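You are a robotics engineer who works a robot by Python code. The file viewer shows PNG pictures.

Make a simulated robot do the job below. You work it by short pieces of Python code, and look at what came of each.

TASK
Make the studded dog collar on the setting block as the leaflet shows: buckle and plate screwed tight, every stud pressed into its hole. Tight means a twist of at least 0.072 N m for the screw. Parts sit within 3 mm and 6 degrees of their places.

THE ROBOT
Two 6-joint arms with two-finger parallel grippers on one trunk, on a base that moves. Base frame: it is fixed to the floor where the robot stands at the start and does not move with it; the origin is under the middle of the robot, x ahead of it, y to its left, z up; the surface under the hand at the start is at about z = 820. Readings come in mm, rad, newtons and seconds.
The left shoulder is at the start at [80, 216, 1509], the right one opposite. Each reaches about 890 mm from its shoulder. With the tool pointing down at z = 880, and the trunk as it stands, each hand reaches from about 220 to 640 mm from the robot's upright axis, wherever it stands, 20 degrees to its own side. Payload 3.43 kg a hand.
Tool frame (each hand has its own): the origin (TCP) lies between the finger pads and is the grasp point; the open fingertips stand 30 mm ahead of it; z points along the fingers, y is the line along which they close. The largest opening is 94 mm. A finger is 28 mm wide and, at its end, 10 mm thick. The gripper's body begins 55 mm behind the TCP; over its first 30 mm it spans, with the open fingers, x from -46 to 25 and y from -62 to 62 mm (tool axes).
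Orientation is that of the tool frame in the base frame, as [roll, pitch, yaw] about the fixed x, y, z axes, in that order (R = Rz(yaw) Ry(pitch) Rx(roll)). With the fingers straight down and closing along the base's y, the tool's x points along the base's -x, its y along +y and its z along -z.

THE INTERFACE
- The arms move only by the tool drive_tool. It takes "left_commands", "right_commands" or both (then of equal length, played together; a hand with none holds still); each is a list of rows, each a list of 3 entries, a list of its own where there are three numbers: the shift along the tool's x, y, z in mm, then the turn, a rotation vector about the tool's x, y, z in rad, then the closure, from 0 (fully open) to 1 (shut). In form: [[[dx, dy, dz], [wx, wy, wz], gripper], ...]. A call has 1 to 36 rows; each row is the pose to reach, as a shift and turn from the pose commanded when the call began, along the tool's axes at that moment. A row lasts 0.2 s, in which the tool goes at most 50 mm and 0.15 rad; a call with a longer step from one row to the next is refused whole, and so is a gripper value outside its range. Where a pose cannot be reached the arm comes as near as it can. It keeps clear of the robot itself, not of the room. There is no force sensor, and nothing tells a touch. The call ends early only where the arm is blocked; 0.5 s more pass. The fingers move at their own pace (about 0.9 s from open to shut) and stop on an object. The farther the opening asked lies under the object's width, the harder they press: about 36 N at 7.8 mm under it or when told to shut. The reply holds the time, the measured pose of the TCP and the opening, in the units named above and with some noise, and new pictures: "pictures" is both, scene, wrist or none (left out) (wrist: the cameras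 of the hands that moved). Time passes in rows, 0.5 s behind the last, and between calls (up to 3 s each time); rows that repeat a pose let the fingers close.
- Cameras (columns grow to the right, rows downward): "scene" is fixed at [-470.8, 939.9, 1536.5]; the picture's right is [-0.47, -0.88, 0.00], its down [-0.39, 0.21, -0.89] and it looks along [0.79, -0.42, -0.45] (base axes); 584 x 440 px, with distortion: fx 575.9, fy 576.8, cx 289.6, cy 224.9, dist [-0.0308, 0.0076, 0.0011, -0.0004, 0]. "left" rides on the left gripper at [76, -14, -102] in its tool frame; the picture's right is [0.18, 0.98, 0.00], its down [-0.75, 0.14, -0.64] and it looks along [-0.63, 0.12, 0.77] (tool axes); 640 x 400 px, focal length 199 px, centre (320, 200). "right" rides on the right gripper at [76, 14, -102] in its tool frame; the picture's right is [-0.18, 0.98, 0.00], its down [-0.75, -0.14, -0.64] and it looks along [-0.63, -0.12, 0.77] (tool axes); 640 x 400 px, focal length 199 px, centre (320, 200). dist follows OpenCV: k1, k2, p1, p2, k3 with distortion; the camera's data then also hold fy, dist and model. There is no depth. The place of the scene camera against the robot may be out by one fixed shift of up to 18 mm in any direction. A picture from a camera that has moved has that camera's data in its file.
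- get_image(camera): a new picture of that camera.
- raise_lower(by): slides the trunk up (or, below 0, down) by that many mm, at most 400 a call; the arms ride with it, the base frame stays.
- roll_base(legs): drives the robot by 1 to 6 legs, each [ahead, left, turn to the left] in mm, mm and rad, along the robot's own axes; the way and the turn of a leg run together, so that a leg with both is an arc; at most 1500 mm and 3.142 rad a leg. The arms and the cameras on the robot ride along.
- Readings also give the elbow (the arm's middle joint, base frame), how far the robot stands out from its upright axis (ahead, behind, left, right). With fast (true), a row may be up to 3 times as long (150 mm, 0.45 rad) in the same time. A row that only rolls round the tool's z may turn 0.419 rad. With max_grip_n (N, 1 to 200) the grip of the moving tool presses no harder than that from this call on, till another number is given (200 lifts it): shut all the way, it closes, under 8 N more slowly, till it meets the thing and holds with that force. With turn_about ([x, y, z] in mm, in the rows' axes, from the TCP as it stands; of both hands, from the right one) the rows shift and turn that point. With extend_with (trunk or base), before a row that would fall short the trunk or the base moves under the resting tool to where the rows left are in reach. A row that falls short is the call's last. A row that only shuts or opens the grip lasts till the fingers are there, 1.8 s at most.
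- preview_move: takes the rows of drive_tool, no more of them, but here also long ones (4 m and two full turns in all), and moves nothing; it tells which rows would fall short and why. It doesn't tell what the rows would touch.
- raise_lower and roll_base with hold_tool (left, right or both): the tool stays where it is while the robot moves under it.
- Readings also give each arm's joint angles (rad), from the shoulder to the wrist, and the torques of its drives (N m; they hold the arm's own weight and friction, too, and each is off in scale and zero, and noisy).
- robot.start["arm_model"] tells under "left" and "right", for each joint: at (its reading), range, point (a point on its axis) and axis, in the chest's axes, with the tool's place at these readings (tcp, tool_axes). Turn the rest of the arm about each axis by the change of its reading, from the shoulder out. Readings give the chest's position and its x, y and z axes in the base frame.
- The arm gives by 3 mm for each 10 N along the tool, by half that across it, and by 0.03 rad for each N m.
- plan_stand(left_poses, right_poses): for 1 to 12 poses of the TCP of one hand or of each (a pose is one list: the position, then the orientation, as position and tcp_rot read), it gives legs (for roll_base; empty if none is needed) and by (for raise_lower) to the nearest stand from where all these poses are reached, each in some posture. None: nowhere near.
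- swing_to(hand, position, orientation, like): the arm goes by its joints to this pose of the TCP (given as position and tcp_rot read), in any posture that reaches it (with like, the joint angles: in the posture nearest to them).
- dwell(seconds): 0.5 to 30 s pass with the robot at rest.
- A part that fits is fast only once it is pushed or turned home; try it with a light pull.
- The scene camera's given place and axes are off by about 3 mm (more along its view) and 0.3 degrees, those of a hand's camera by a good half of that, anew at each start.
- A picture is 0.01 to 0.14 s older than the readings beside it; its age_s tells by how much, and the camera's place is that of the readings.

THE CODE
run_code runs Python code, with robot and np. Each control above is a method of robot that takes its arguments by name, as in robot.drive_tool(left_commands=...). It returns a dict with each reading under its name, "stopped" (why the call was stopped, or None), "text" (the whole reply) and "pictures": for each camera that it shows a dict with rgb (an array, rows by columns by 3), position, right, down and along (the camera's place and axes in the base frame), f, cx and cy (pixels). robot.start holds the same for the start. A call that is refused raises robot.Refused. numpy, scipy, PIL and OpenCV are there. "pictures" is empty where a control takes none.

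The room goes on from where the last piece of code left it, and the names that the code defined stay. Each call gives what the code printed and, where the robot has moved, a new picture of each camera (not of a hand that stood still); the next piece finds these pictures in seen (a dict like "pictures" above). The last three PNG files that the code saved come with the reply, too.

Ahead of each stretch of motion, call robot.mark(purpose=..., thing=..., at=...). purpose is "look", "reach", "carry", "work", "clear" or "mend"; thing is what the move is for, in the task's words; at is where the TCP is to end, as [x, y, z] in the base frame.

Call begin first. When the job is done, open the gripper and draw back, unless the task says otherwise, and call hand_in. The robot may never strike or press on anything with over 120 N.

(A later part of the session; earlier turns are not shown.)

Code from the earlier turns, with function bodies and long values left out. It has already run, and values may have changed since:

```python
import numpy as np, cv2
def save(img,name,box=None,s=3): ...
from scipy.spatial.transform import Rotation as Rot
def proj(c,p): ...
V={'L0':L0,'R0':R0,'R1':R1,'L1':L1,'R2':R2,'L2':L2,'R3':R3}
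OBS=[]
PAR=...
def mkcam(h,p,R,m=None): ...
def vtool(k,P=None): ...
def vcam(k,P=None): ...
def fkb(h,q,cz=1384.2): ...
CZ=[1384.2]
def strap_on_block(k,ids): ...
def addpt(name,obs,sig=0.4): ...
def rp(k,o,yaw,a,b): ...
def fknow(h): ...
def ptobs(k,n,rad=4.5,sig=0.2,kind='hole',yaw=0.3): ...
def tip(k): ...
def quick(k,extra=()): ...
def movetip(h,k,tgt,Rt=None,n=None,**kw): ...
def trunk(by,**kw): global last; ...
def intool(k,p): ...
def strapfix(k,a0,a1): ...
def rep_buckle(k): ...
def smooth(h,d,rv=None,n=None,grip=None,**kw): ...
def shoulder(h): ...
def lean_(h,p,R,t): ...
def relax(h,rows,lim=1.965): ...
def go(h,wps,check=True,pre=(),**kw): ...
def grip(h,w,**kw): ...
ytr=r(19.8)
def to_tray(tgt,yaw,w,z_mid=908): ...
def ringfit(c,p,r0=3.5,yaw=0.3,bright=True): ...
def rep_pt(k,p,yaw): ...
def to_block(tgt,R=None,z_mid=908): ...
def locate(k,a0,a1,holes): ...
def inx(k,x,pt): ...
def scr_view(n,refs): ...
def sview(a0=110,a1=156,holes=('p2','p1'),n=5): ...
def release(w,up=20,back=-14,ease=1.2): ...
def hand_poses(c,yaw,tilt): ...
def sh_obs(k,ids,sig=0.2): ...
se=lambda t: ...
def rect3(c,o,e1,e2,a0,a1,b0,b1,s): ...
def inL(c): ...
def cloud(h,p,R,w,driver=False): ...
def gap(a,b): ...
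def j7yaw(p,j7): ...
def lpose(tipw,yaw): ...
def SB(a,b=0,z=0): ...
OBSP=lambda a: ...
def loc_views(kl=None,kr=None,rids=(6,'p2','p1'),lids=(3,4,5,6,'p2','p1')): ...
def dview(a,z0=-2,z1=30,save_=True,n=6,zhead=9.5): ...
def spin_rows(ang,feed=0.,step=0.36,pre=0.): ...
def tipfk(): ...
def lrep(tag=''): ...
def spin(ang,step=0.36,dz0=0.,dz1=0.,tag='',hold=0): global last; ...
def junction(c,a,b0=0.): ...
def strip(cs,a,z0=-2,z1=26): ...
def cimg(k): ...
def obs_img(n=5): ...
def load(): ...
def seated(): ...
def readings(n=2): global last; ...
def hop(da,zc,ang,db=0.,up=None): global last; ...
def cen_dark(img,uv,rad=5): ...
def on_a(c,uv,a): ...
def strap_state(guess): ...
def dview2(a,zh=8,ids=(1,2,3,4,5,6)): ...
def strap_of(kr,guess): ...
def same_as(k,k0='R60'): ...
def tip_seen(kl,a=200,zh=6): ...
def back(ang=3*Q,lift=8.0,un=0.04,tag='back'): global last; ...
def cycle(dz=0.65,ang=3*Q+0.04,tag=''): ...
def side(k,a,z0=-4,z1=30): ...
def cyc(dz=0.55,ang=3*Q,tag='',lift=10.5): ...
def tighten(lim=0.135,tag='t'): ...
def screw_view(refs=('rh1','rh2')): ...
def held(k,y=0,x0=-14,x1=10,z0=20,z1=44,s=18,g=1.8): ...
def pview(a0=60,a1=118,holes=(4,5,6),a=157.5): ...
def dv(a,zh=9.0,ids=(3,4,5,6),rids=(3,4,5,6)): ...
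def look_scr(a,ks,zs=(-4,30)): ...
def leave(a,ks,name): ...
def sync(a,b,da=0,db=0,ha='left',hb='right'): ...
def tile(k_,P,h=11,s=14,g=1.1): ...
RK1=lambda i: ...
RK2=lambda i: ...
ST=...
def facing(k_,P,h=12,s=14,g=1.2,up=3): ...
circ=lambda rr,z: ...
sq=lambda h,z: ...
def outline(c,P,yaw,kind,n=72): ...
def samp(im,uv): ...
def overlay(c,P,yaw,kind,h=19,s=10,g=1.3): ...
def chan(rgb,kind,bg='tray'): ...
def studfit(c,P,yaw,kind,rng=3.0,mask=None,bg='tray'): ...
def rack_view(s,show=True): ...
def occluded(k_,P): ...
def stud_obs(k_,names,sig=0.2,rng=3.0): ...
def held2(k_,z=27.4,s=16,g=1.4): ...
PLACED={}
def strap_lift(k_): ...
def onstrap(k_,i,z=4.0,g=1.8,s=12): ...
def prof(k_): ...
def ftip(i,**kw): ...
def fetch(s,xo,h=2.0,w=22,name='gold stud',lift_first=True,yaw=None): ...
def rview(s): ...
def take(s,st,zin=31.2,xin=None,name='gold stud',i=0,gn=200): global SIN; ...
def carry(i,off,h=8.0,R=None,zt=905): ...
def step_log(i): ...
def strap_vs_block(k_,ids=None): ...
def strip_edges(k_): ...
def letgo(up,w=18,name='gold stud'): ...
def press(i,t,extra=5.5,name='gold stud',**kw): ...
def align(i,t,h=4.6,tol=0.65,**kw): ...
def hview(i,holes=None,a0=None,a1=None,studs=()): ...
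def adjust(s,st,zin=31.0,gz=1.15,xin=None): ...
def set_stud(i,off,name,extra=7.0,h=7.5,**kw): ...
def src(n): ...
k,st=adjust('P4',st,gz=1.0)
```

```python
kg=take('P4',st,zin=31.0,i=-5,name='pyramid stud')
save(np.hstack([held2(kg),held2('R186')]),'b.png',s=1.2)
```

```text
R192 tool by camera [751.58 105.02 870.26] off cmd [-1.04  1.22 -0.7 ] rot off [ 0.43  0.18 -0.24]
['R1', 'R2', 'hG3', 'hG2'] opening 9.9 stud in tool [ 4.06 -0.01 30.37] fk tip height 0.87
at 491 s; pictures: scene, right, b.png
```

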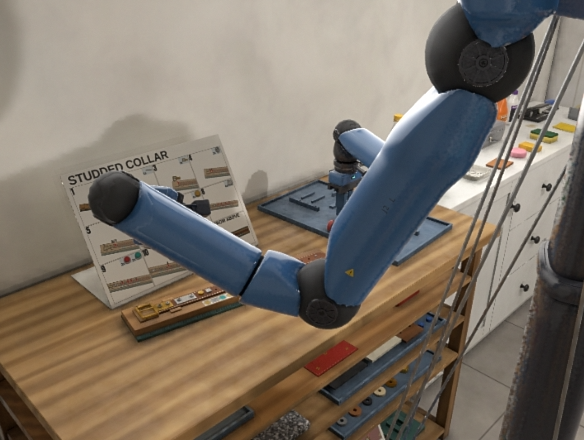

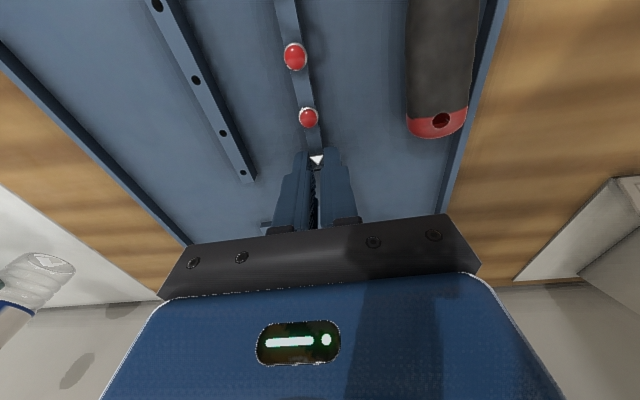

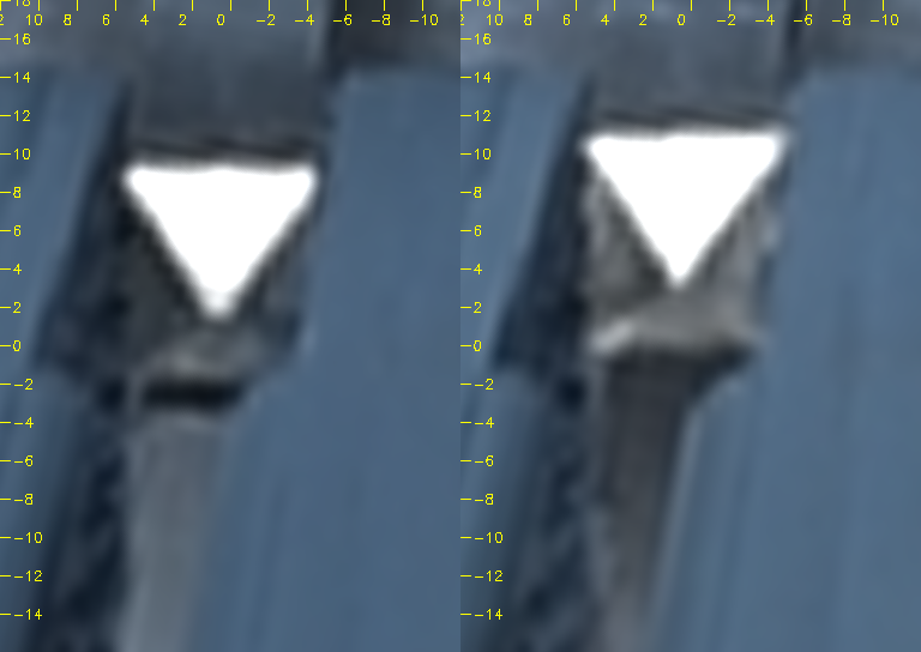

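```python
SIN=np.array([4.0,-0.1,30.5])
k,x,t,F=set_stud(-5,(-0.5,1.8,3.7),'pyramid stud',holes=['t1','t2'],extra=6.6)
```

```text
right fk [559.68 410.9  889.11] -cmd [-0.34  1.61  4.19] read-fk [ 0.92  0.2  -1.91] rot [ 0.18 -0.16  0.08] dq [-3.6  1.1  0.  11.8  0.  -8.7  2.1] open 9.9 tq [0.03, 14.26, 1.35, 7.52, -0.05, 0.24, -0.13] cz 1424.5 t 494.3
R193 tool by camera [559.84 410.46 888.26] off cmd [-0.19  1.18  3.34] rot off [ 0.17 -0.27  0.09]
R193 strap z 850.12 yaw 95.04 hole resid [[-0.01, 0.08], [0.01, 0.1]]
head underside off hole [ 0.63 -0.3   7.63] yaw 0.23
offset was [-0.85  2.4   3.83]
R194 tool by camera [559.72 410.48 880.2 ] off cmd [-0.44  1.35  9.27] rot off [ 0.18 -0.43 -0.05]
R194 strap z 849.74 yaw 95.03 hole resid [[0.05, 0.15], [-0.05, 0.12]]
head underside off hole [ 0.32 -0.02 -0.04] yaw 0.1
press force about 16.9 N [-1.59, 7.86, 1.71, 3.91, 0.84, 1.08, -0.03]
at 496 s; pictures: scene, right, a.png, b.png
```

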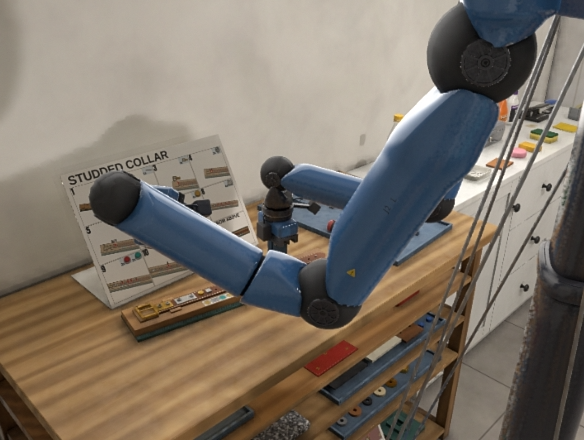

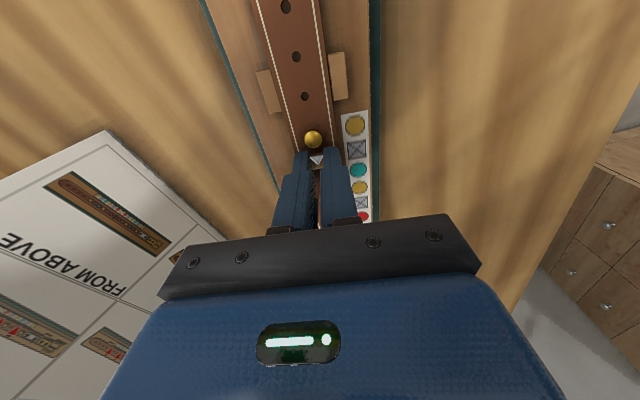

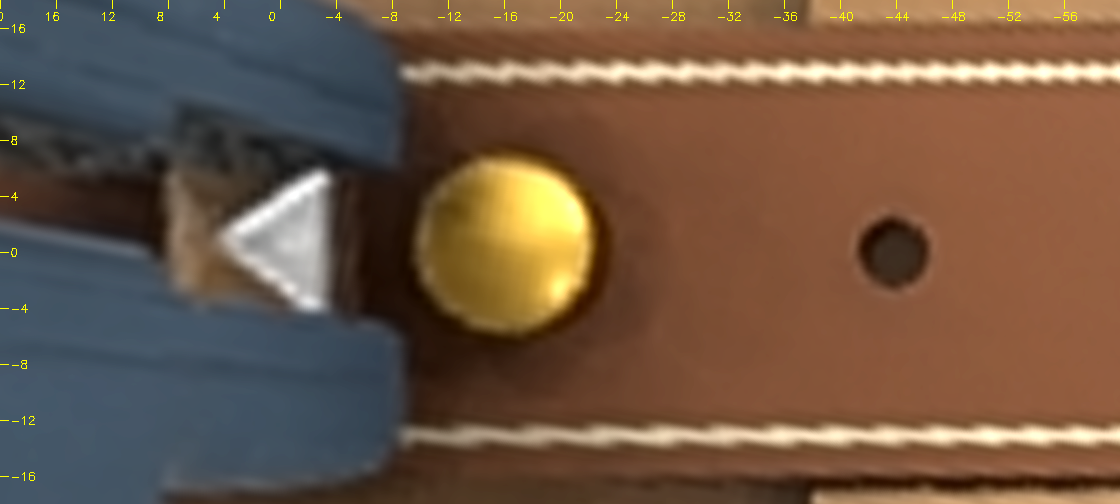

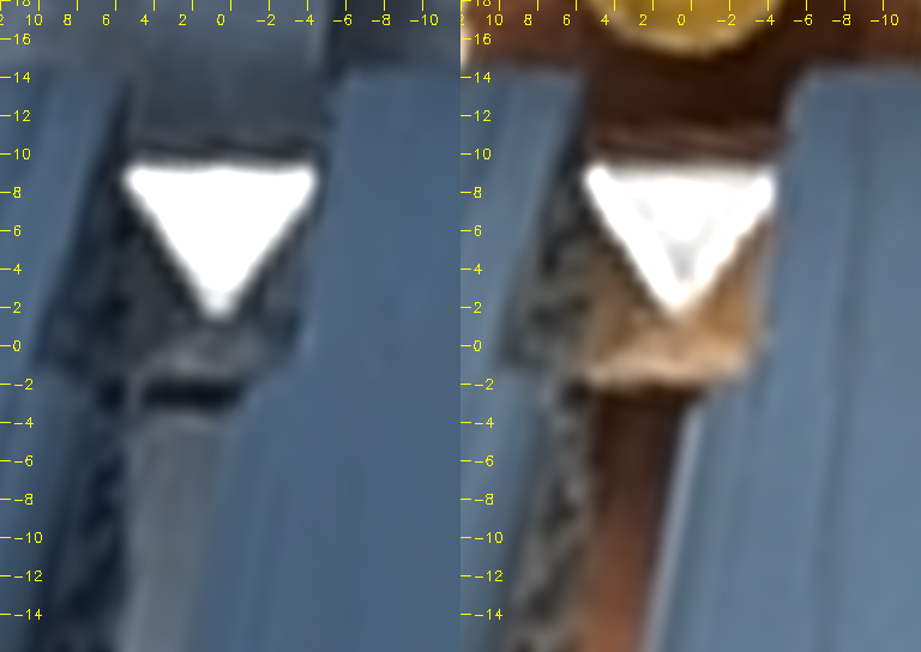

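```python
for kk,v in V.items():
    if 'strap' in v and kk[0]=='R':
        x_=v['strap']; f=inx(kk,x_,[0,0,30]); 
        if f[2]<3.5:
            t_,R_=vtool(kk)
            lo=min(inx(kk,x_,[a_,b_,30])[2] for a_ in (-9,9) for b_ in (-12,12))
            print(kk,'tip',f.round(2),'lowest corner %.2f'%lo,'open',v['open'],'cmd z-tool z %.2f'%(v['cmd'][0][2]-t_[2]),'cmd tip h %.2f'%(v['cmd'][0][2]-30-850), 'fk %.2f'%(fkb('right',np.array(v['q']),CZ[0])[0][2]-880))
```

```text
R82 tip [143.84   0.95   1.73] lowest corner 1.64 open 19.9 cmd z-tool z -3.22 cmd tip h -1.79 fk 98.59
R83 tip [143.12   0.47   1.26] lowest corner 1.14 open 19.9 cmd z-tool z -4.84 cmd tip h -2.99 fk 97.63
R84 tip [142.25  -0.03  -0.22] lowest corner -0.31 open 19.9 cmd z-tool z -4.11 cmd tip h -4.89 fk 96.60
R85 tip [142.73  -0.56  -0.27] lowest corner -0.35 open 19.9 cmd z-tool z -4.31 cmd tip h -4.79 fk 96.43
R133 tip [102.69   0.09   1.97] lowest corner 1.86 open 10.5 cmd z-tool z -4.76 cmd tip h -2.43 fk 3.01
R134 tip [103.17  -0.14   2.08] lowest corner 1.98 open 10.5 cmd z-tool z -6.64 cmd tip h -5.93 fk 1.81
R135 tip [103.2   -0.12   2.05] lowest corner 1.91 open 10.5 cmd z-tool z -10.09 cmd tip h -9.43 fk 1.28
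R136 tip [103.44  -0.1    0.57] lowest corner 0.41 open 10.6 cmd z-tool z -14.73 cmd tip h -13.43 fk -0.53
R137 tip [103.62  -0.12  -0.35] lowest corner -0.52 open 10.5 cmd z-tool z -16.98 cmd tip h -17.43 fk -1.07
R138 tip [103.64  -0.09  -0.16] lowest corner -0.26 open 10.5 cmd z-tool z -3.03 cmd tip h -1.83 fk 2.04
R148 tip [50.15 -0.34  3.4 ] lowest corner 3.36 open 10.7 cmd z-tool z -3.32 cmd tip h -0.19 fk 4.20
R149 tip [50.2  -0.16  1.93] lowest corner 1.91 open 10.7 cmd z-tool z -2.73 cmd tip h -1.49 fk 2.60
R150 tip [49.82 -0.37  1.74] lowest corner 1.69 open 10.7 cmd z-tool z -3.61 cmd tip h -2.79 fk 3.08
R151 tip [49.74 -0.17  1.89] lowest corner 1.84 open 10.7 cmd z-tool z -5.10 cmd tip h -4.09 fk 1.96
R152 tip [49.71 -0.17  1.87] lowest corner 1.80 open 10.7 cmd z-tool z -6.58 cmd tip h -5.59 fk 2.29
R153 tip [49.78 -0.07  1.06] lowest corner 1.05 open 10.7 cmd z-tool z -2.43 cmd tip h 2.21 fk 6.28
R154 tip [49.72 -0.11  1.4 ] lowest corner 1.37 open 10.7 cmd z-tool z -6.43 cmd tip h -3.29 fk 3.88
R155 tip [49.73 -0.12  1.39] lowest corner 1.37 open 10.7 cmd z-tool z -5.51 cmd tip h -2.29 fk 4.52
R156 tip [49.75 -0.08  1.26] lowest corner 1.20 open 10.7 cmd z-tool z -2.99 cmd tip h 1.61 fk 5.96
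R157 tip [49.77 -0.09  1.68] lowest corner 1.60 open 10.7 cmd z-tool z -3.68 cmd tip h -0.99 fk 2.77
R158 tip [49.74 -0.12  1.82] lowest corner 1.69 open 10.7 cmd z-tool z -6.05 cmd tip h -4.99 fk 1.81
R164 tip [-56.66  -0.16   1.  ] lowest corner 0.95 open 10.3 cmd z-tool z -7.54 cmd tip h -6.77 fk 0.94
R165 tip [-56.59  -0.11   0.92] lowest corner 0.81 open 10.3 cmd z-tool z -9.38 cmd tip h -9.07 fk 0.22
R171 tip [-108.11   -0.13    0.86] lowest corner 0.80 open 10.4 cmd z-tool z -9.32 cmd tip h -8.40 fk 0.74
R176 tip [85.92 -0.14  0.62] lowest corner 0.49 open 9.8 cmd z-tool z -9.61 cmd tip h -8.98 fk 0.54
R183 tip [31.33 -0.12  1.34] lowest corner 1.14 open 9.8 cmd z-tool z -9.38 cmd tip h -7.85 fk 0.85
R189 tip [-29.94  -0.13   0.5 ] lowest corner 0.41 open 9.8 cmd z-tool z -9.72 cmd tip h -9.49 fk 0.03
R194 tip [-85.19  -0.13   0.47] lowest corner 0.35 open 9.9 cmd z-tool z -9.27 cmd tip h -9.07 fk 0.56
at 496 s; pictures: none, as the robot has not moved
```

```python
letgo(5.8,name='pyramid stud'); PLACED[-5]='P'
OFFS=np.array([-2.0,2.8,0.5])
fetch('T2',-1.8,h=1.4,w=23,name='teal gem stud')
k,st=rview('T2')
```

```text
right fk [625.24  58.77 872.42] -cmd [-0.85  0.63  1.22] read-fk [-1.34  0.93 -2.42] rot [ 0.69 -0.1  -0.23] dq [ 6.2 -2.   0.   5.8 12.3 -4.8 -0.2] open 22.8 tq [-1.11, 11.61, 1.42, 7.4, -0.14, 0.28, -0.11] cz 1423.8 t 499.8
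R195 tool by camera [624.29  59.22 870.93] off cmd [-1.8   1.08 -0.27] rot off [ 0.6   0.01 -0.24]
['T2', 'T1', 'hP1', 'hP2'] v [-0.26  0.4   0.24]
T2 in tool [-2.2   0.94 30.88] | fk tip height 2.12
at 500 s; pictures: scene, right, a.png
```

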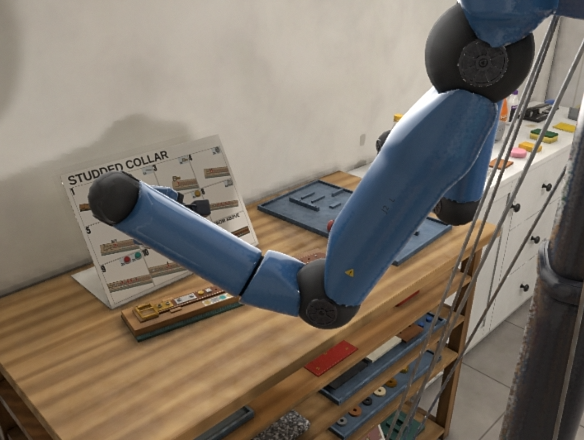

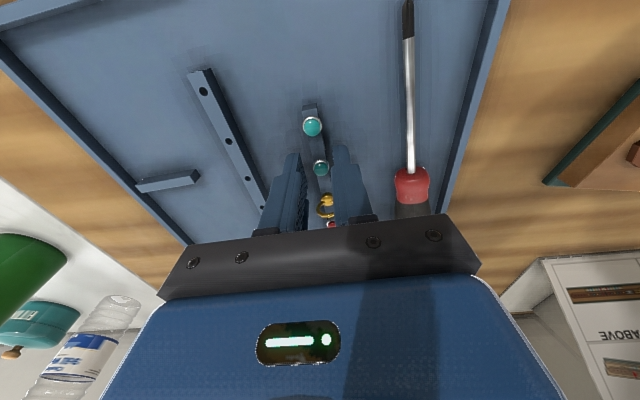

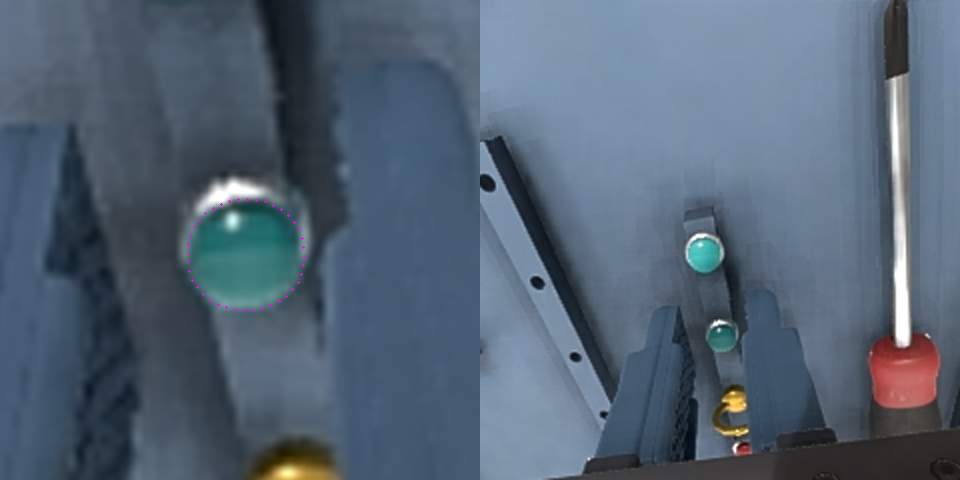

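```python
from scipy.optimize import least_squares
def purefit(k_,s,rs=0.15,ts=3.0):
    ob=[o for o in OBS if o[0]==k_ and o[1]=='pt']
    p,R=V[k_]['tool']
    def res(d):
        c=mkcam('right',p+d[:3],Rot.from_rotvec(d[3:]).as_matrix()@R,PAR['m_right'])
        return np.r_[np.concatenate([(proj(c,PAR['p_'+o[2]][:3])-o[3])/o[4] for o in ob]),d[:3]/ts,d[3:]/np.radians(rs)]
    r=least_squares(res,np.zeros(6)); cov=np.linalg.inv(r.jac.T@r.jac); d=r.x
    Rt=Rot.from_rotvec(d[3:]).as_matrix()@R; st_=Rt.T@(ST[s]-p-d[:3])
    print(k_,[o[2] for o in ob],'stud in tool',st_.round(2),'sd z %.2f'%np.sqrt(cov[2,2]),'res',(r.fun[:-6]*0.2).round(2)); return st_
for kk,s in [('R184','P1'),('R185','P1'),('R190','P4'),('R191','P4'),('R192','P4'),('R195','T2')]: purefit(kk,s)
ims=[]
for kk in ['R126','R144','R159','R172','R44','R195']:
    im,el=facing(kk,ST['RG'],h=18,s=9,g=1.3,up=11); c_=vcam(kk); d_=ST['RG']-c_['position']
    print(kk,'elev %.1f'%el,'az rel tray %.1f'%(np.degrees(np.arctan2(d_[1],d_[0])-ytr)),'dist %.0f'%np.linalg.norm(d_)); ims.append(im)
save(np.vstack([np.hstack(ims[:3]),np.hstack(ims[3:])]),'b.png',s=1.2)
```

```text
R184 ['sP1', 'sT1'] stud in tool [ 4.9  -1.92 32.75] sd z 0.49 res [-0.05  0.21  0.06 -0.23]
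R185 ['sP1', 'sT1'] stud in tool [ 5.68 -0.08 29.75] sd z 0.48 res [-0.04  0.13  0.04 -0.14]
R190 ['sR1', 'sP4', 'sR2', 'hG3', 'hG2'] stud in tool [ 3.53 -1.87 32.73] sd z 0.26 res [-0.05  0.08 -0.    0.1   0.07 -0.18  0.07 -0.03 -0.06  0.02]
R191 ['sR1', 'sP4', 'sR2', 'hG3', 'hG2'] stud in tool [ 3.94 -0.15 29.91] sd z 0.25 res [-0.05  0.15 -0.04  0.11  0.14 -0.31  0.04  0.02 -0.09  0.01]
R192 ['sR1', 'sR2', 'hG3', 'hG2'] stud in tool [ 4.02 -0.08 30.44] sd z 0.34 res [ 0.01  0.1   0.05 -0.17  0.05  0.04 -0.12  0.03]
R195 ['sT2', 'sT1', 'hP1', 'hP2'] stud in tool [-2.27  0.86 30.91] sd z 0.29 res [ 0.09 -0.13 -0.02 -0.01 -0.06  0.08 -0.    0.08]
R126 elev 53.4 az rel tray 29.1 dist 162
R144 elev 61.4 az rel tray 44.8 dist 152
R159 elev 69.0 az rel tray 72.2 dist 144
R172 elev 45.6 az rel tray 22.9 dist 182
R44 elev 53.0 az rel tray -43.2 dist 197
R195 elev 48.1 az rel tray -6.4 dist 174
at 500 s; pictures: b.png
```

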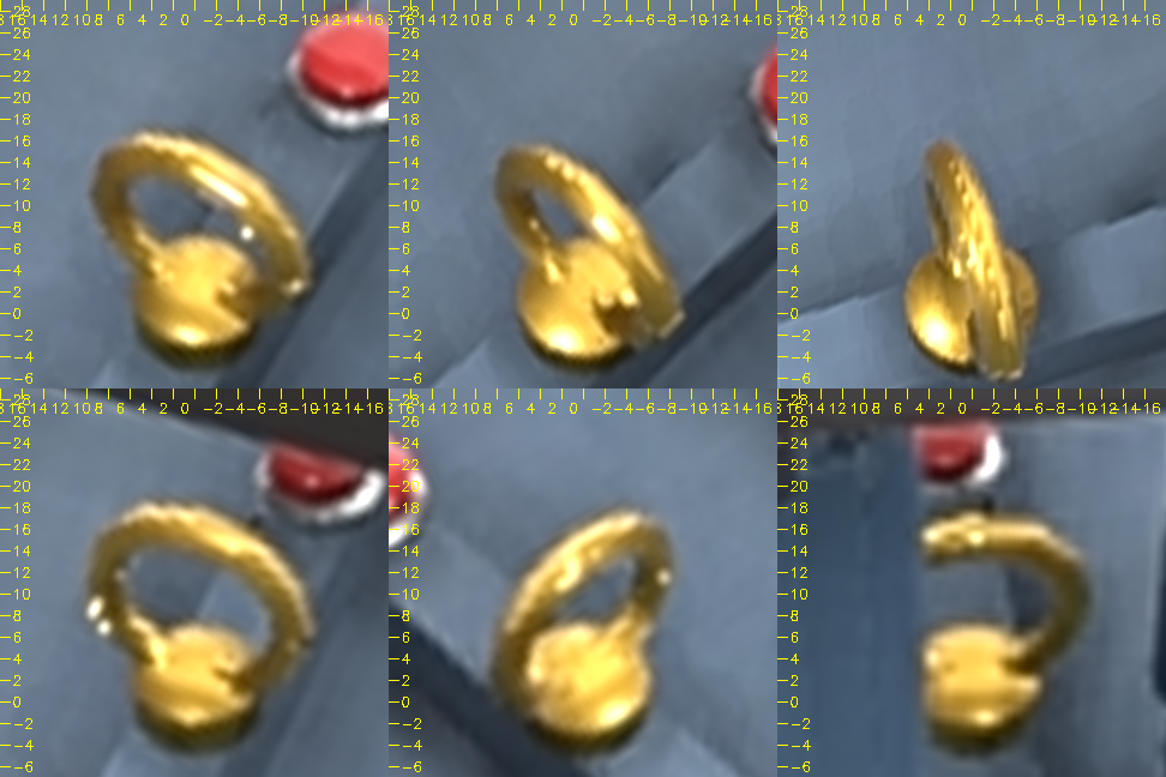

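```python
kg=take('T2',st,zin=30.8,i=4,name='teal gem stud')
save(np.hstack([held2(kg),held2('R195')]),'b.png',s=1.2)
```

```text
R196 tool by camera [623.3   59.49 871.81] off cmd [-2.5   0.56  0.69] rot off [ 0.58 -0.06 -0.24]
['T1', 'hP1', 'hP2'] opening 11.2 stud in tool [-2.83  0.13 31.08] fk tip height 1.42
at 501 s; pictures: scene, right, b.png
```

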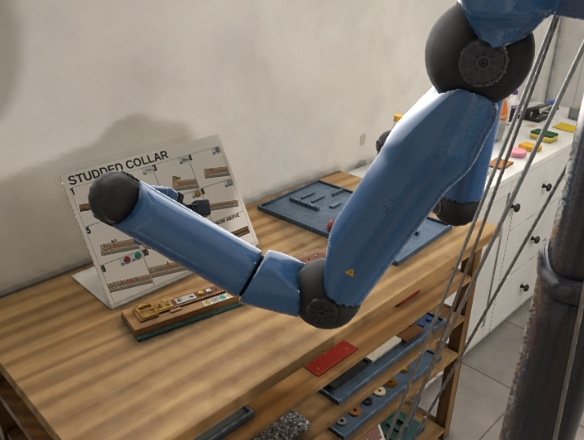

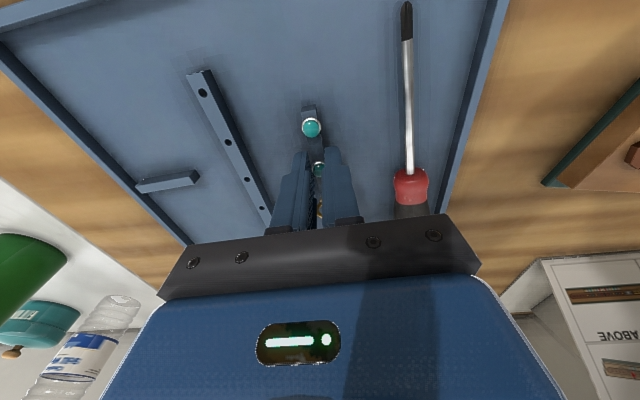

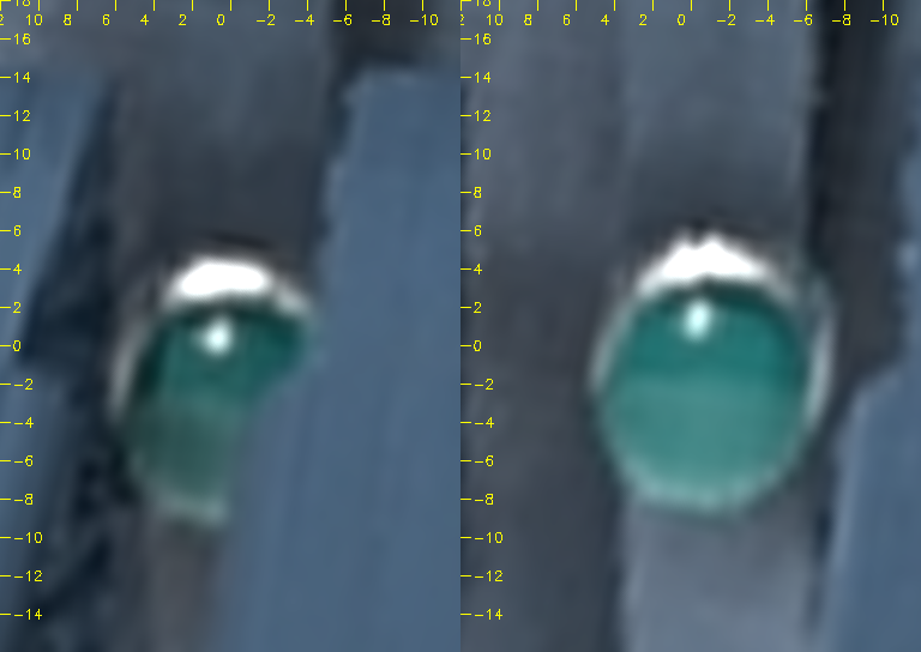

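```python
SIN=np.array([-3.0,-0.1,31.05])
k,x,t,F=set_stud(4,(-0.5,1.9,4.1),'teal gem stud',h=8.0)
```

```text
right fk [545.03 562.   888.  ] -cmd [-1.09 -0.66  2.44] read-fk [ 1.17  0.1  -0.9 ] rot [ 0.26 -0.15 -0.15] dq [-1.3 -7.4  0.  19.  -0.1 -6.4  3.8] open 11.2 tq [-0.28, 21.09, 1.34, 7.43, -0.08, 0.13, -0.13] cz 1423.8 t 504.2
R197 tool by camera [544.9  561.94 887.56] off cmd [-1.22 -0.72  1.99] rot off [ 0.17 -0.23 -0.16]
R197 strap z 850.18 yaw 95.04 hole resid [[-0.01, 0.02], [0.01, 0.0]]
   placed studs off [[0.17, 0.04]]
head underside off hole [-2.23 -1.13  6.34] yaw -0.02
offset was [-1.42 -0.43  2.44]
R198 tool by camera [545.3  565.3  887.89] off cmd [-1.34  1.02  4.06] rot off [ 0.27 -0.23 -0.23]
R198 strap z 851.05 yaw 95.04 hole resid [[0.01, 0.04], [-0.01, -0.0]]
   placed studs off [[0.14, 0.04]]
head underside off hole [ 0.71 -0.27  5.81] yaw -0.08
R199 tool by camera [545.92 564.17 880.64] off cmd [-0.85  0.08  9.38] rot off [ 0.31 -0.23 -0.24]
R199 strap z 850.01 yaw 95.02 hole resid [[-0.01, 0.07], [0.01, 0.03]]
   placed studs off [[0.09, 0.03]]
head underside off hole [ 0.62 -0.03 -0.4 ] yaw -0.08
press force about 12.7 N [-1.17, 16.24, 1.65, 4.08, 0.05, 1.46, -0.08]
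at 506 s; pictures: scene, right, a.png, b.png
```

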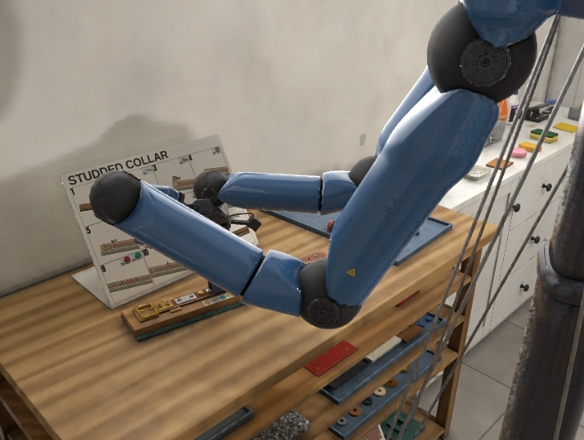

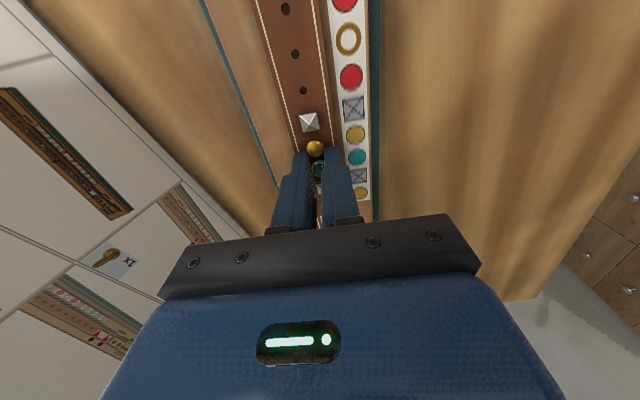

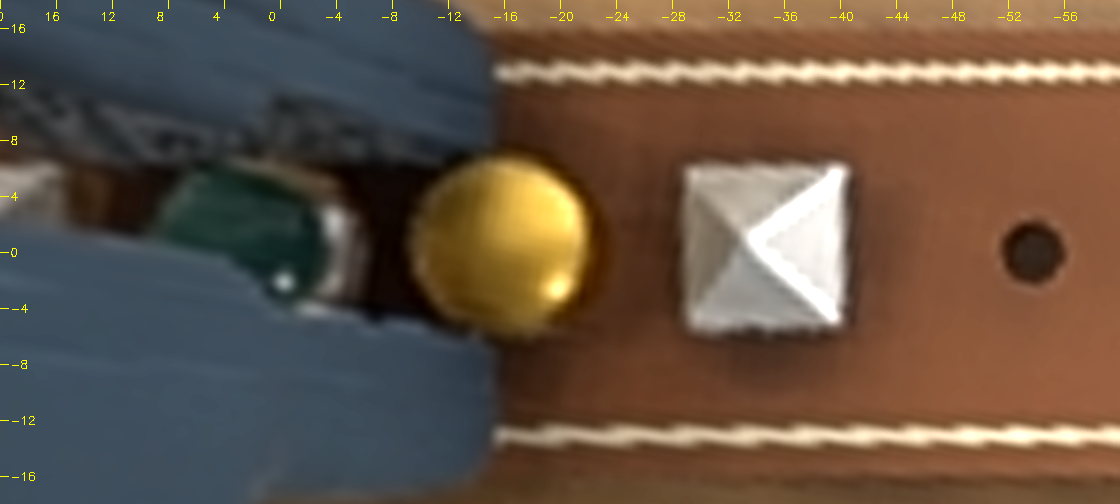

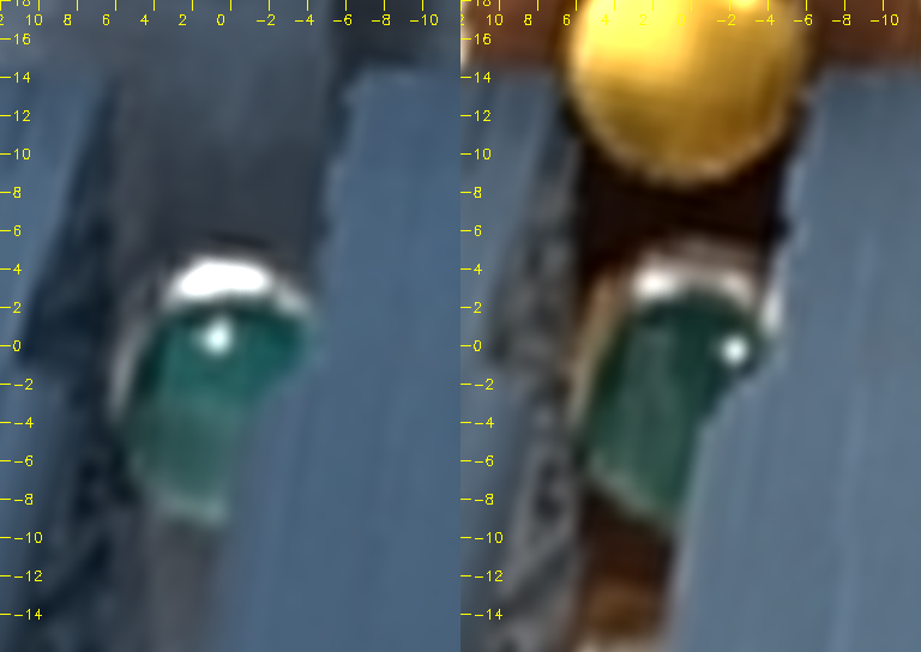

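```python
letgo(5.8,w=19,name='teal gem stud'); PLACED[4]='T'
OFFS=np.array([-2.0,2.2,0.6])
fetch('R2',-4.0,h=1.2,w=23,name='red gem stud')
k,st=rview('R2'); purefit(k,'R2')
```

```text
right fk [712.95  91.31 872.67] -cmd [-1.32  0.58  1.77] read-fk [-1.25 -0.11 -1.47] rot [ 0.3  -0.03 -0.25] dq [ 1.5 -3.9  0.  10.5  5.2 -6.6  3.5] open 23.1 tq [-1.44, 16.4, 1.76, 7.1, -0.18, 0.2, -0.11] cz 1423.7 t 510.8
R200 tool by camera [711.64  91.15 870.14] off cmd [-2.62  0.42 -0.76] rot off [ 0.22  0.16 -0.31]
['R1', 'R2', 'hG1', 'hG2', 'hP3'] v [0.25 0.8  1.44]
R2 in tool [-4.73  0.69 31.28] | fk tip height 2.37
R200 ['sR1', 'sR2', 'hG1', 'hG2', 'hP3'] stud in tool [-4.8   0.58 31.35] sd z 0.24 res [-0.02 -0.11  0.12 -0.03 -0.04  0.04 -0.01  0.04 -0.04  0.08]
at 511 s; pictures: scene, right, a.png
```

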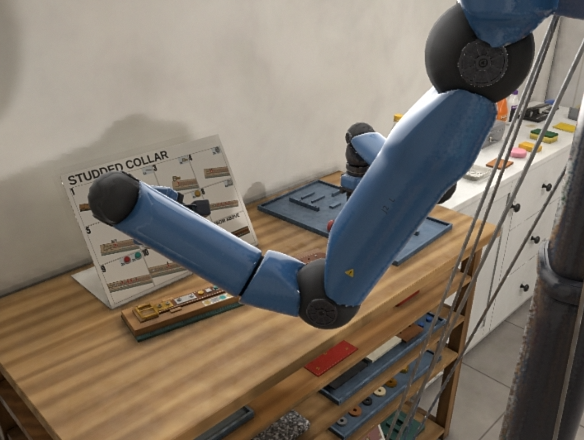

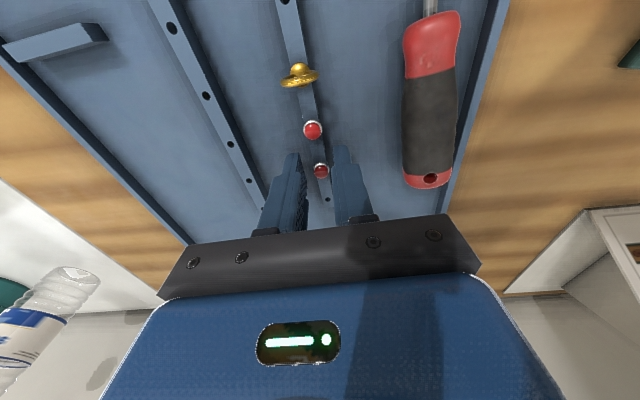

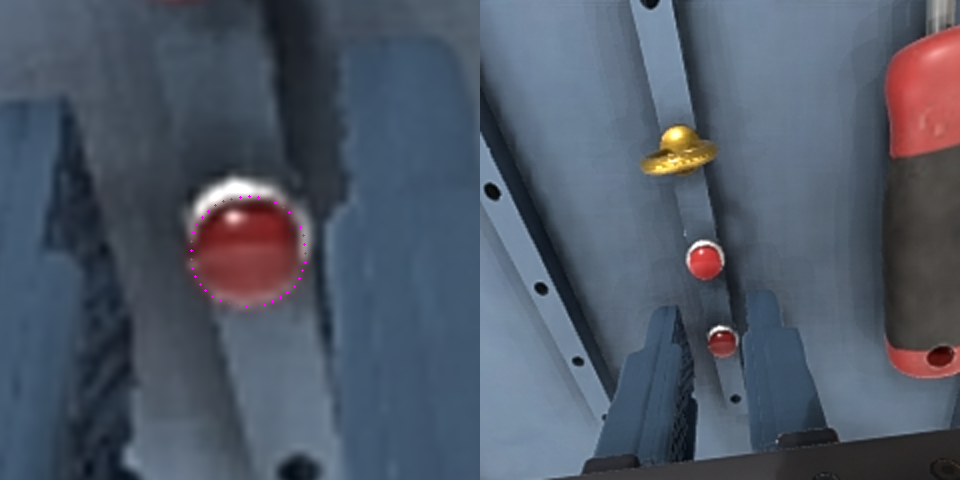

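```python
k0=k
kg=take('R2',st,zin=31.05,i=1,name='red gem stud'); purefit(kg,'R2')
save(np.hstack([held2(kg),held2(k0)]),'b.png',s=1.2)
```

```text
R201 tool by camera [713.1   92.73 870.77] off cmd [-0.96  1.41  0.09] rot off [ 0.21  0.06 -0.24]
['R1', 'hG1', 'hG2', 'hP3'] opening 11.3 stud in tool [-3.77  0.16 31.13] fk tip height 1.73
R201 ['sR1', 'hG1', 'hG2', 'hP3'] stud in tool [-3.84  0.04 31.19] sd z 0.31 res [ 0.05 -0.08  0.01  0.04  0.03 -0.02 -0.08  0.06]
at 512 s; pictures: scene, right, b.png
```

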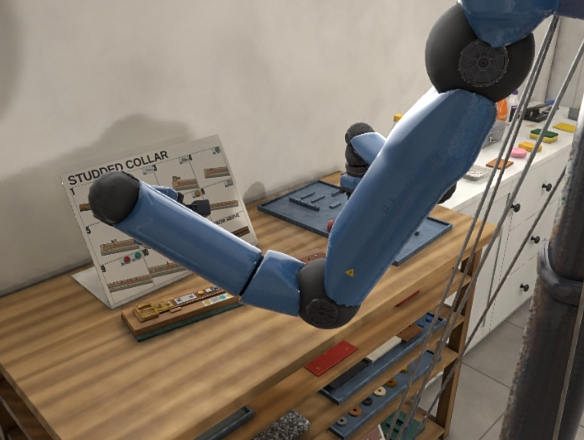

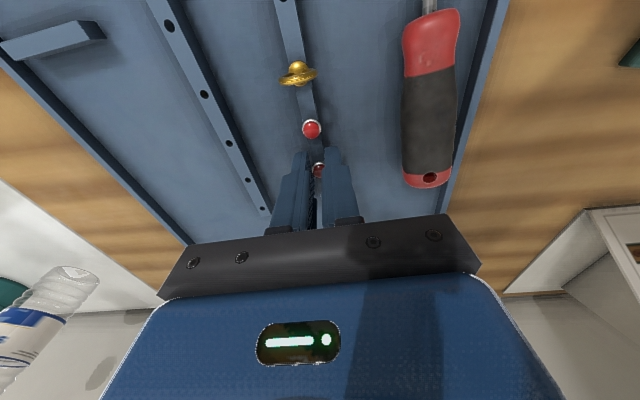

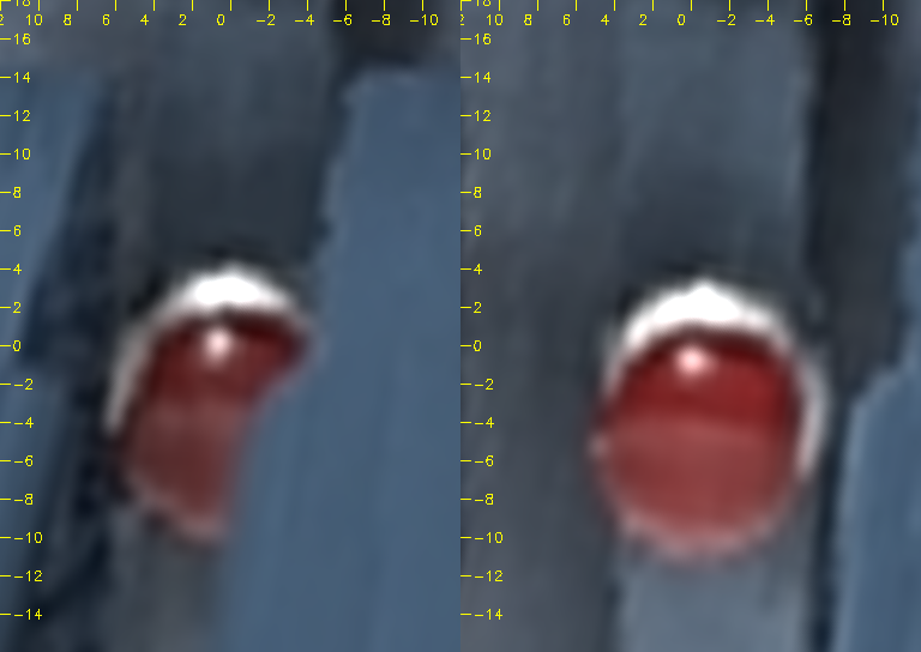

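```python
SIN=np.array([-3.7,-0.1,31.0])
k,x,t,F=set_stud(1,(-1.2,0.8,3.6),'red gem stud',h=8.0)
```

```text
right fk [550.68 512.3  889.63] -cmd [-1.04  2.72  3.61] read-fk [-0.88 -1.9  -1.43] rot [ 0.71  0.01 -0.09] dq [-2.1 -1.   0.  12.6  7.  -1.4  4.7] open 11.3 tq [-0.36, 19.53, 1.31, 7.79, -0.09, 0.29, -0.07] cz 1423.7 t 515.0
R202 tool by camera [551.11 510.92 888.5 ] off cmd [-0.61  1.34  2.49] rot off [ 0.6   0.07 -0.04]
R202 strap z 850.23 yaw 95.07 hole resid [[0.0, 0.01]]
   placed studs off [[-0.02, -0.01], [0.08, -0.01]]
head underside off hole [ 1.8  -0.82  7.32] yaw 0.07
offset was [-2.18  2.52  2.92]
R203 tool by camera [551.42 510.05 886.86] off cmd [-0.86  1.35  3.57] rot off [ 0.57  0.01 -0.12]
R203 strap z 850.81 yaw 95.05 hole resid [[0.0, 0.07]]
   placed studs off [[-0.13, 0.03], [-0.06, -0.01]]
head underside off hole [0.72 0.2  5.09] yaw 0.01
R204 tool by camera [549.79 510.49 880.66] off cmd [-2.39  2.01  9.21] rot off [ 0.7 -0.1 -0.1]
R204 strap z 849.83 yaw 94.92 hole resid [[0.0, 0.09]]
   placed studs off [[0.03, 0.22], [0.01, 0.15]]
head underside off hole [ 0.52 -0.01 -0.12] yaw 0.15
press force about 12.1 N [-1.14, 14.47, 1.85, 4.74, 0.12, 0.81, -0.05]
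at 517 s; pictures: scene, right, a.png, b.png
```

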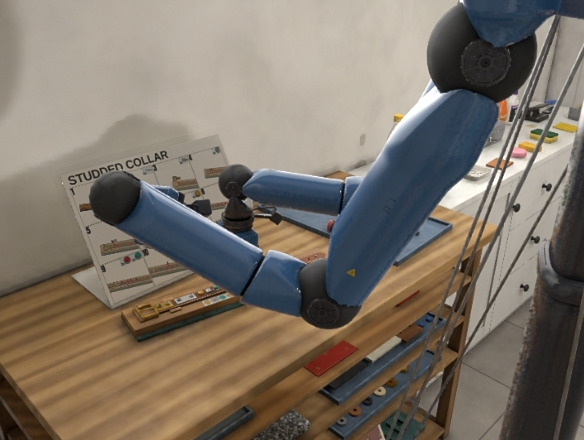

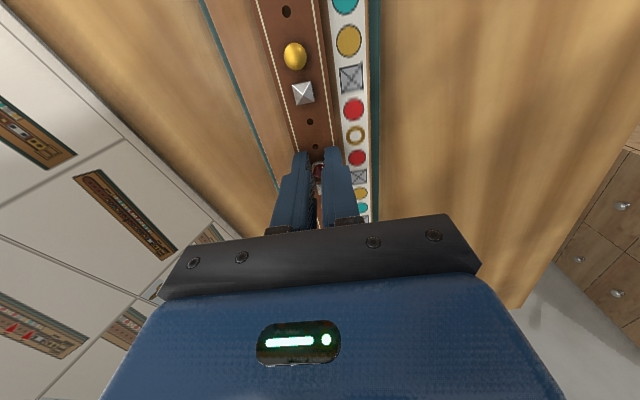

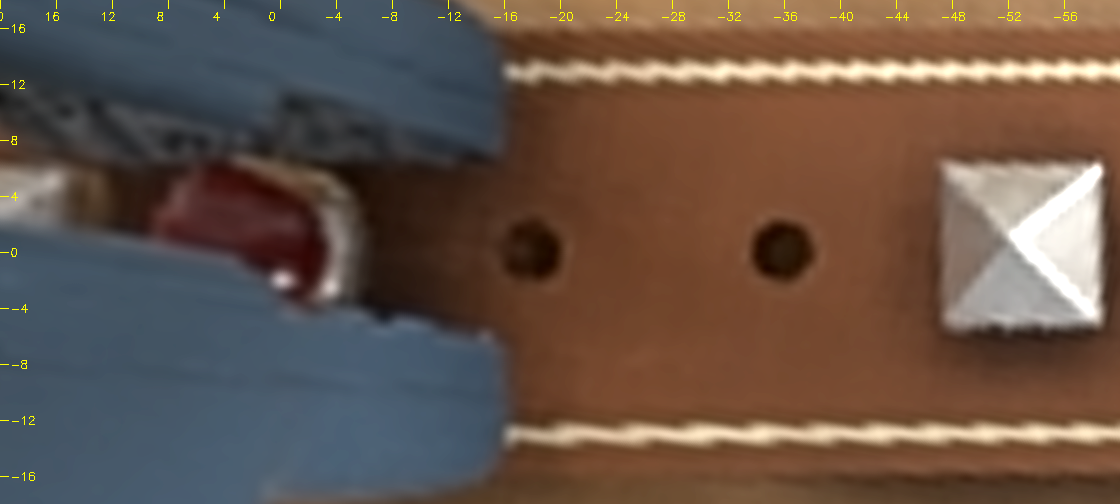

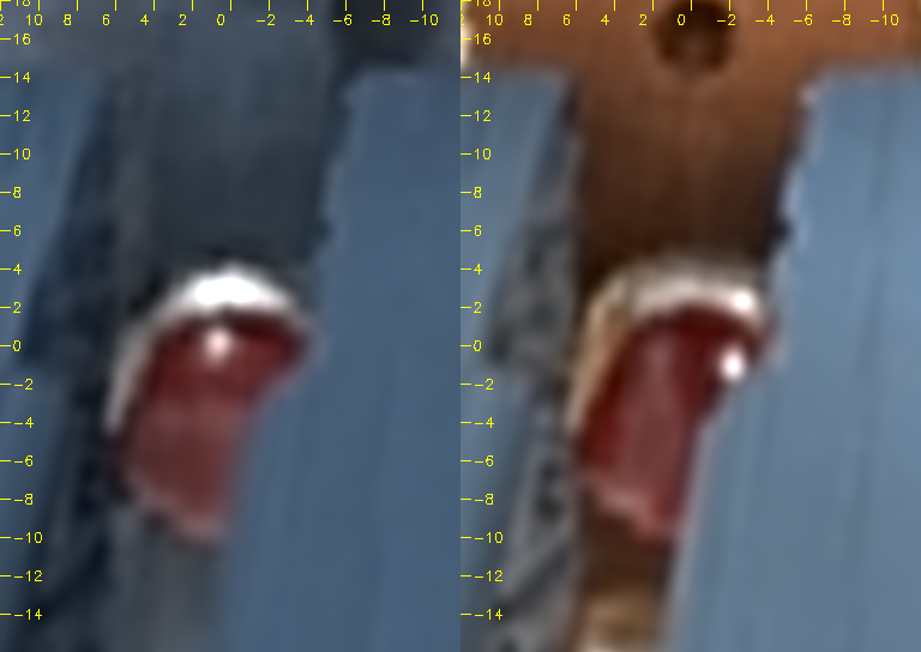

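```python
SOFF=0.0
letgo(5.8,w=19,name='red gem stud'); PLACED[1]='R'
OFFS=np.array([-2.0,1.9,0.6])
fetch('R1',4.0,h=1.1,w=23,name='red gem stud')
k,st=rview('R1'); purefit(k,'R1')
```

```text
right fk [690.32  84.41 872.08] -cmd [-1.39  1.58  1.28] read-fk [ 0.18 -1.11 -1.08] rot [ 0.58 -0.08 -0.37] dq [ 1.7 -4.3  0.   9.3 10.2 -4.9  6.3] open 23.2 tq [-0.85, 16.0, 1.67, 7.66, -0.05, 0.0, -0.1] cz 1424.1 t 521.6
R205 tool by camera [690.17  84.35 870.98] off cmd [-1.53  1.52  0.18] rot off [ 0.63 -0.03 -0.33]
['R1', 'hG1', 'hT2', 'hP3'] v [-0.22  0.32  0.48]
R1 in tool [ 4.33 -0.19 31.15] | fk tip height 1.78
R205 ['sR1', 'hG1', 'hT2', 'hP3'] stud in tool [ 4.29 -0.27 31.16] sd z 0.28 res [ 0.17 -0.21  0.03  0.06 -0.02  0.18 -0.17 -0.04]
at 522 s; pictures: scene, right, a.png
```

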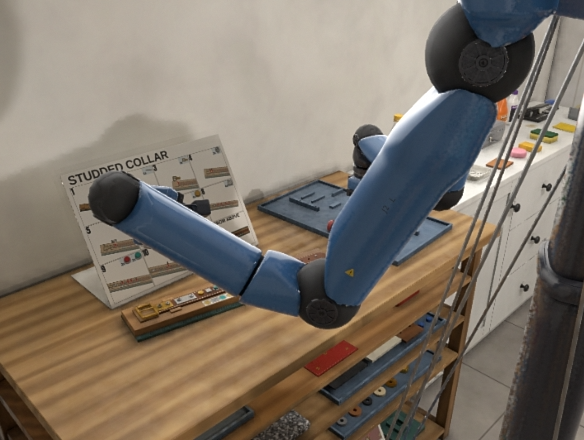

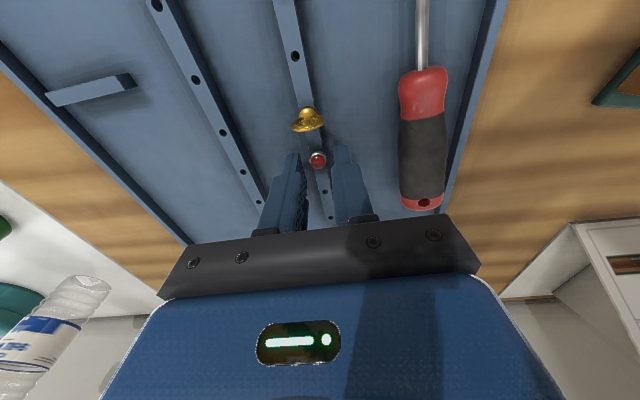

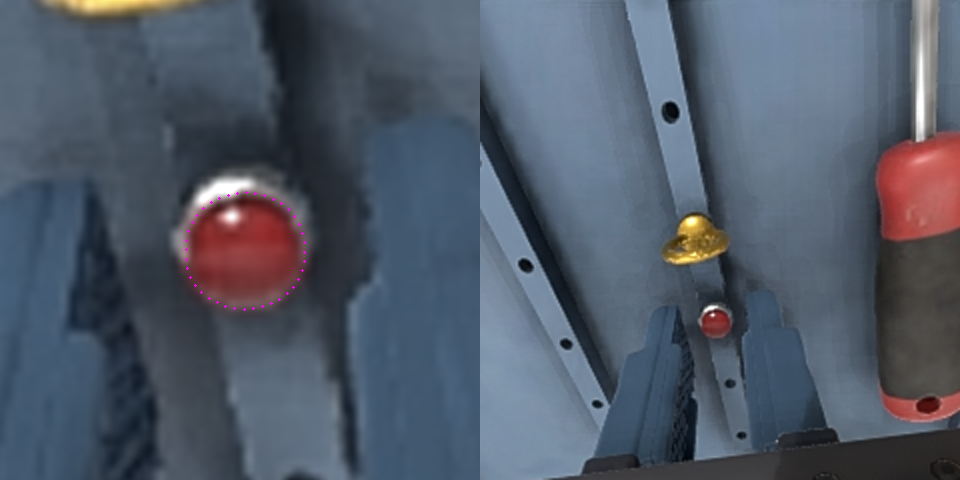

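```python
k0=k
kg=take('R1',st,zin=31.05,i=-1,name='red gem stud'); purefit(kg,'R1')
save(np.hstack([held2(kg),held2(k0)]),'b.png',s=1.2)
```

```text
R206 tool by camera [690.38  84.43 871.09] off cmd [-1.38  1.75  0.39] rot off [ 0.56  0.02 -0.34]
['hG1', 'hT2', 'hP3'] opening 11.1 stud in tool [ 3.88  0.44 31.04] fk tip height 1.78
R206 ['hG1', 'hT2', 'hP3'] stud in tool [ 3.87  0.42 31.11] sd z 0.43 res [ 0.06 -0.   -0.01  0.02 -0.05 -0.03]
at 522 s; pictures: scene, right, b.png
```

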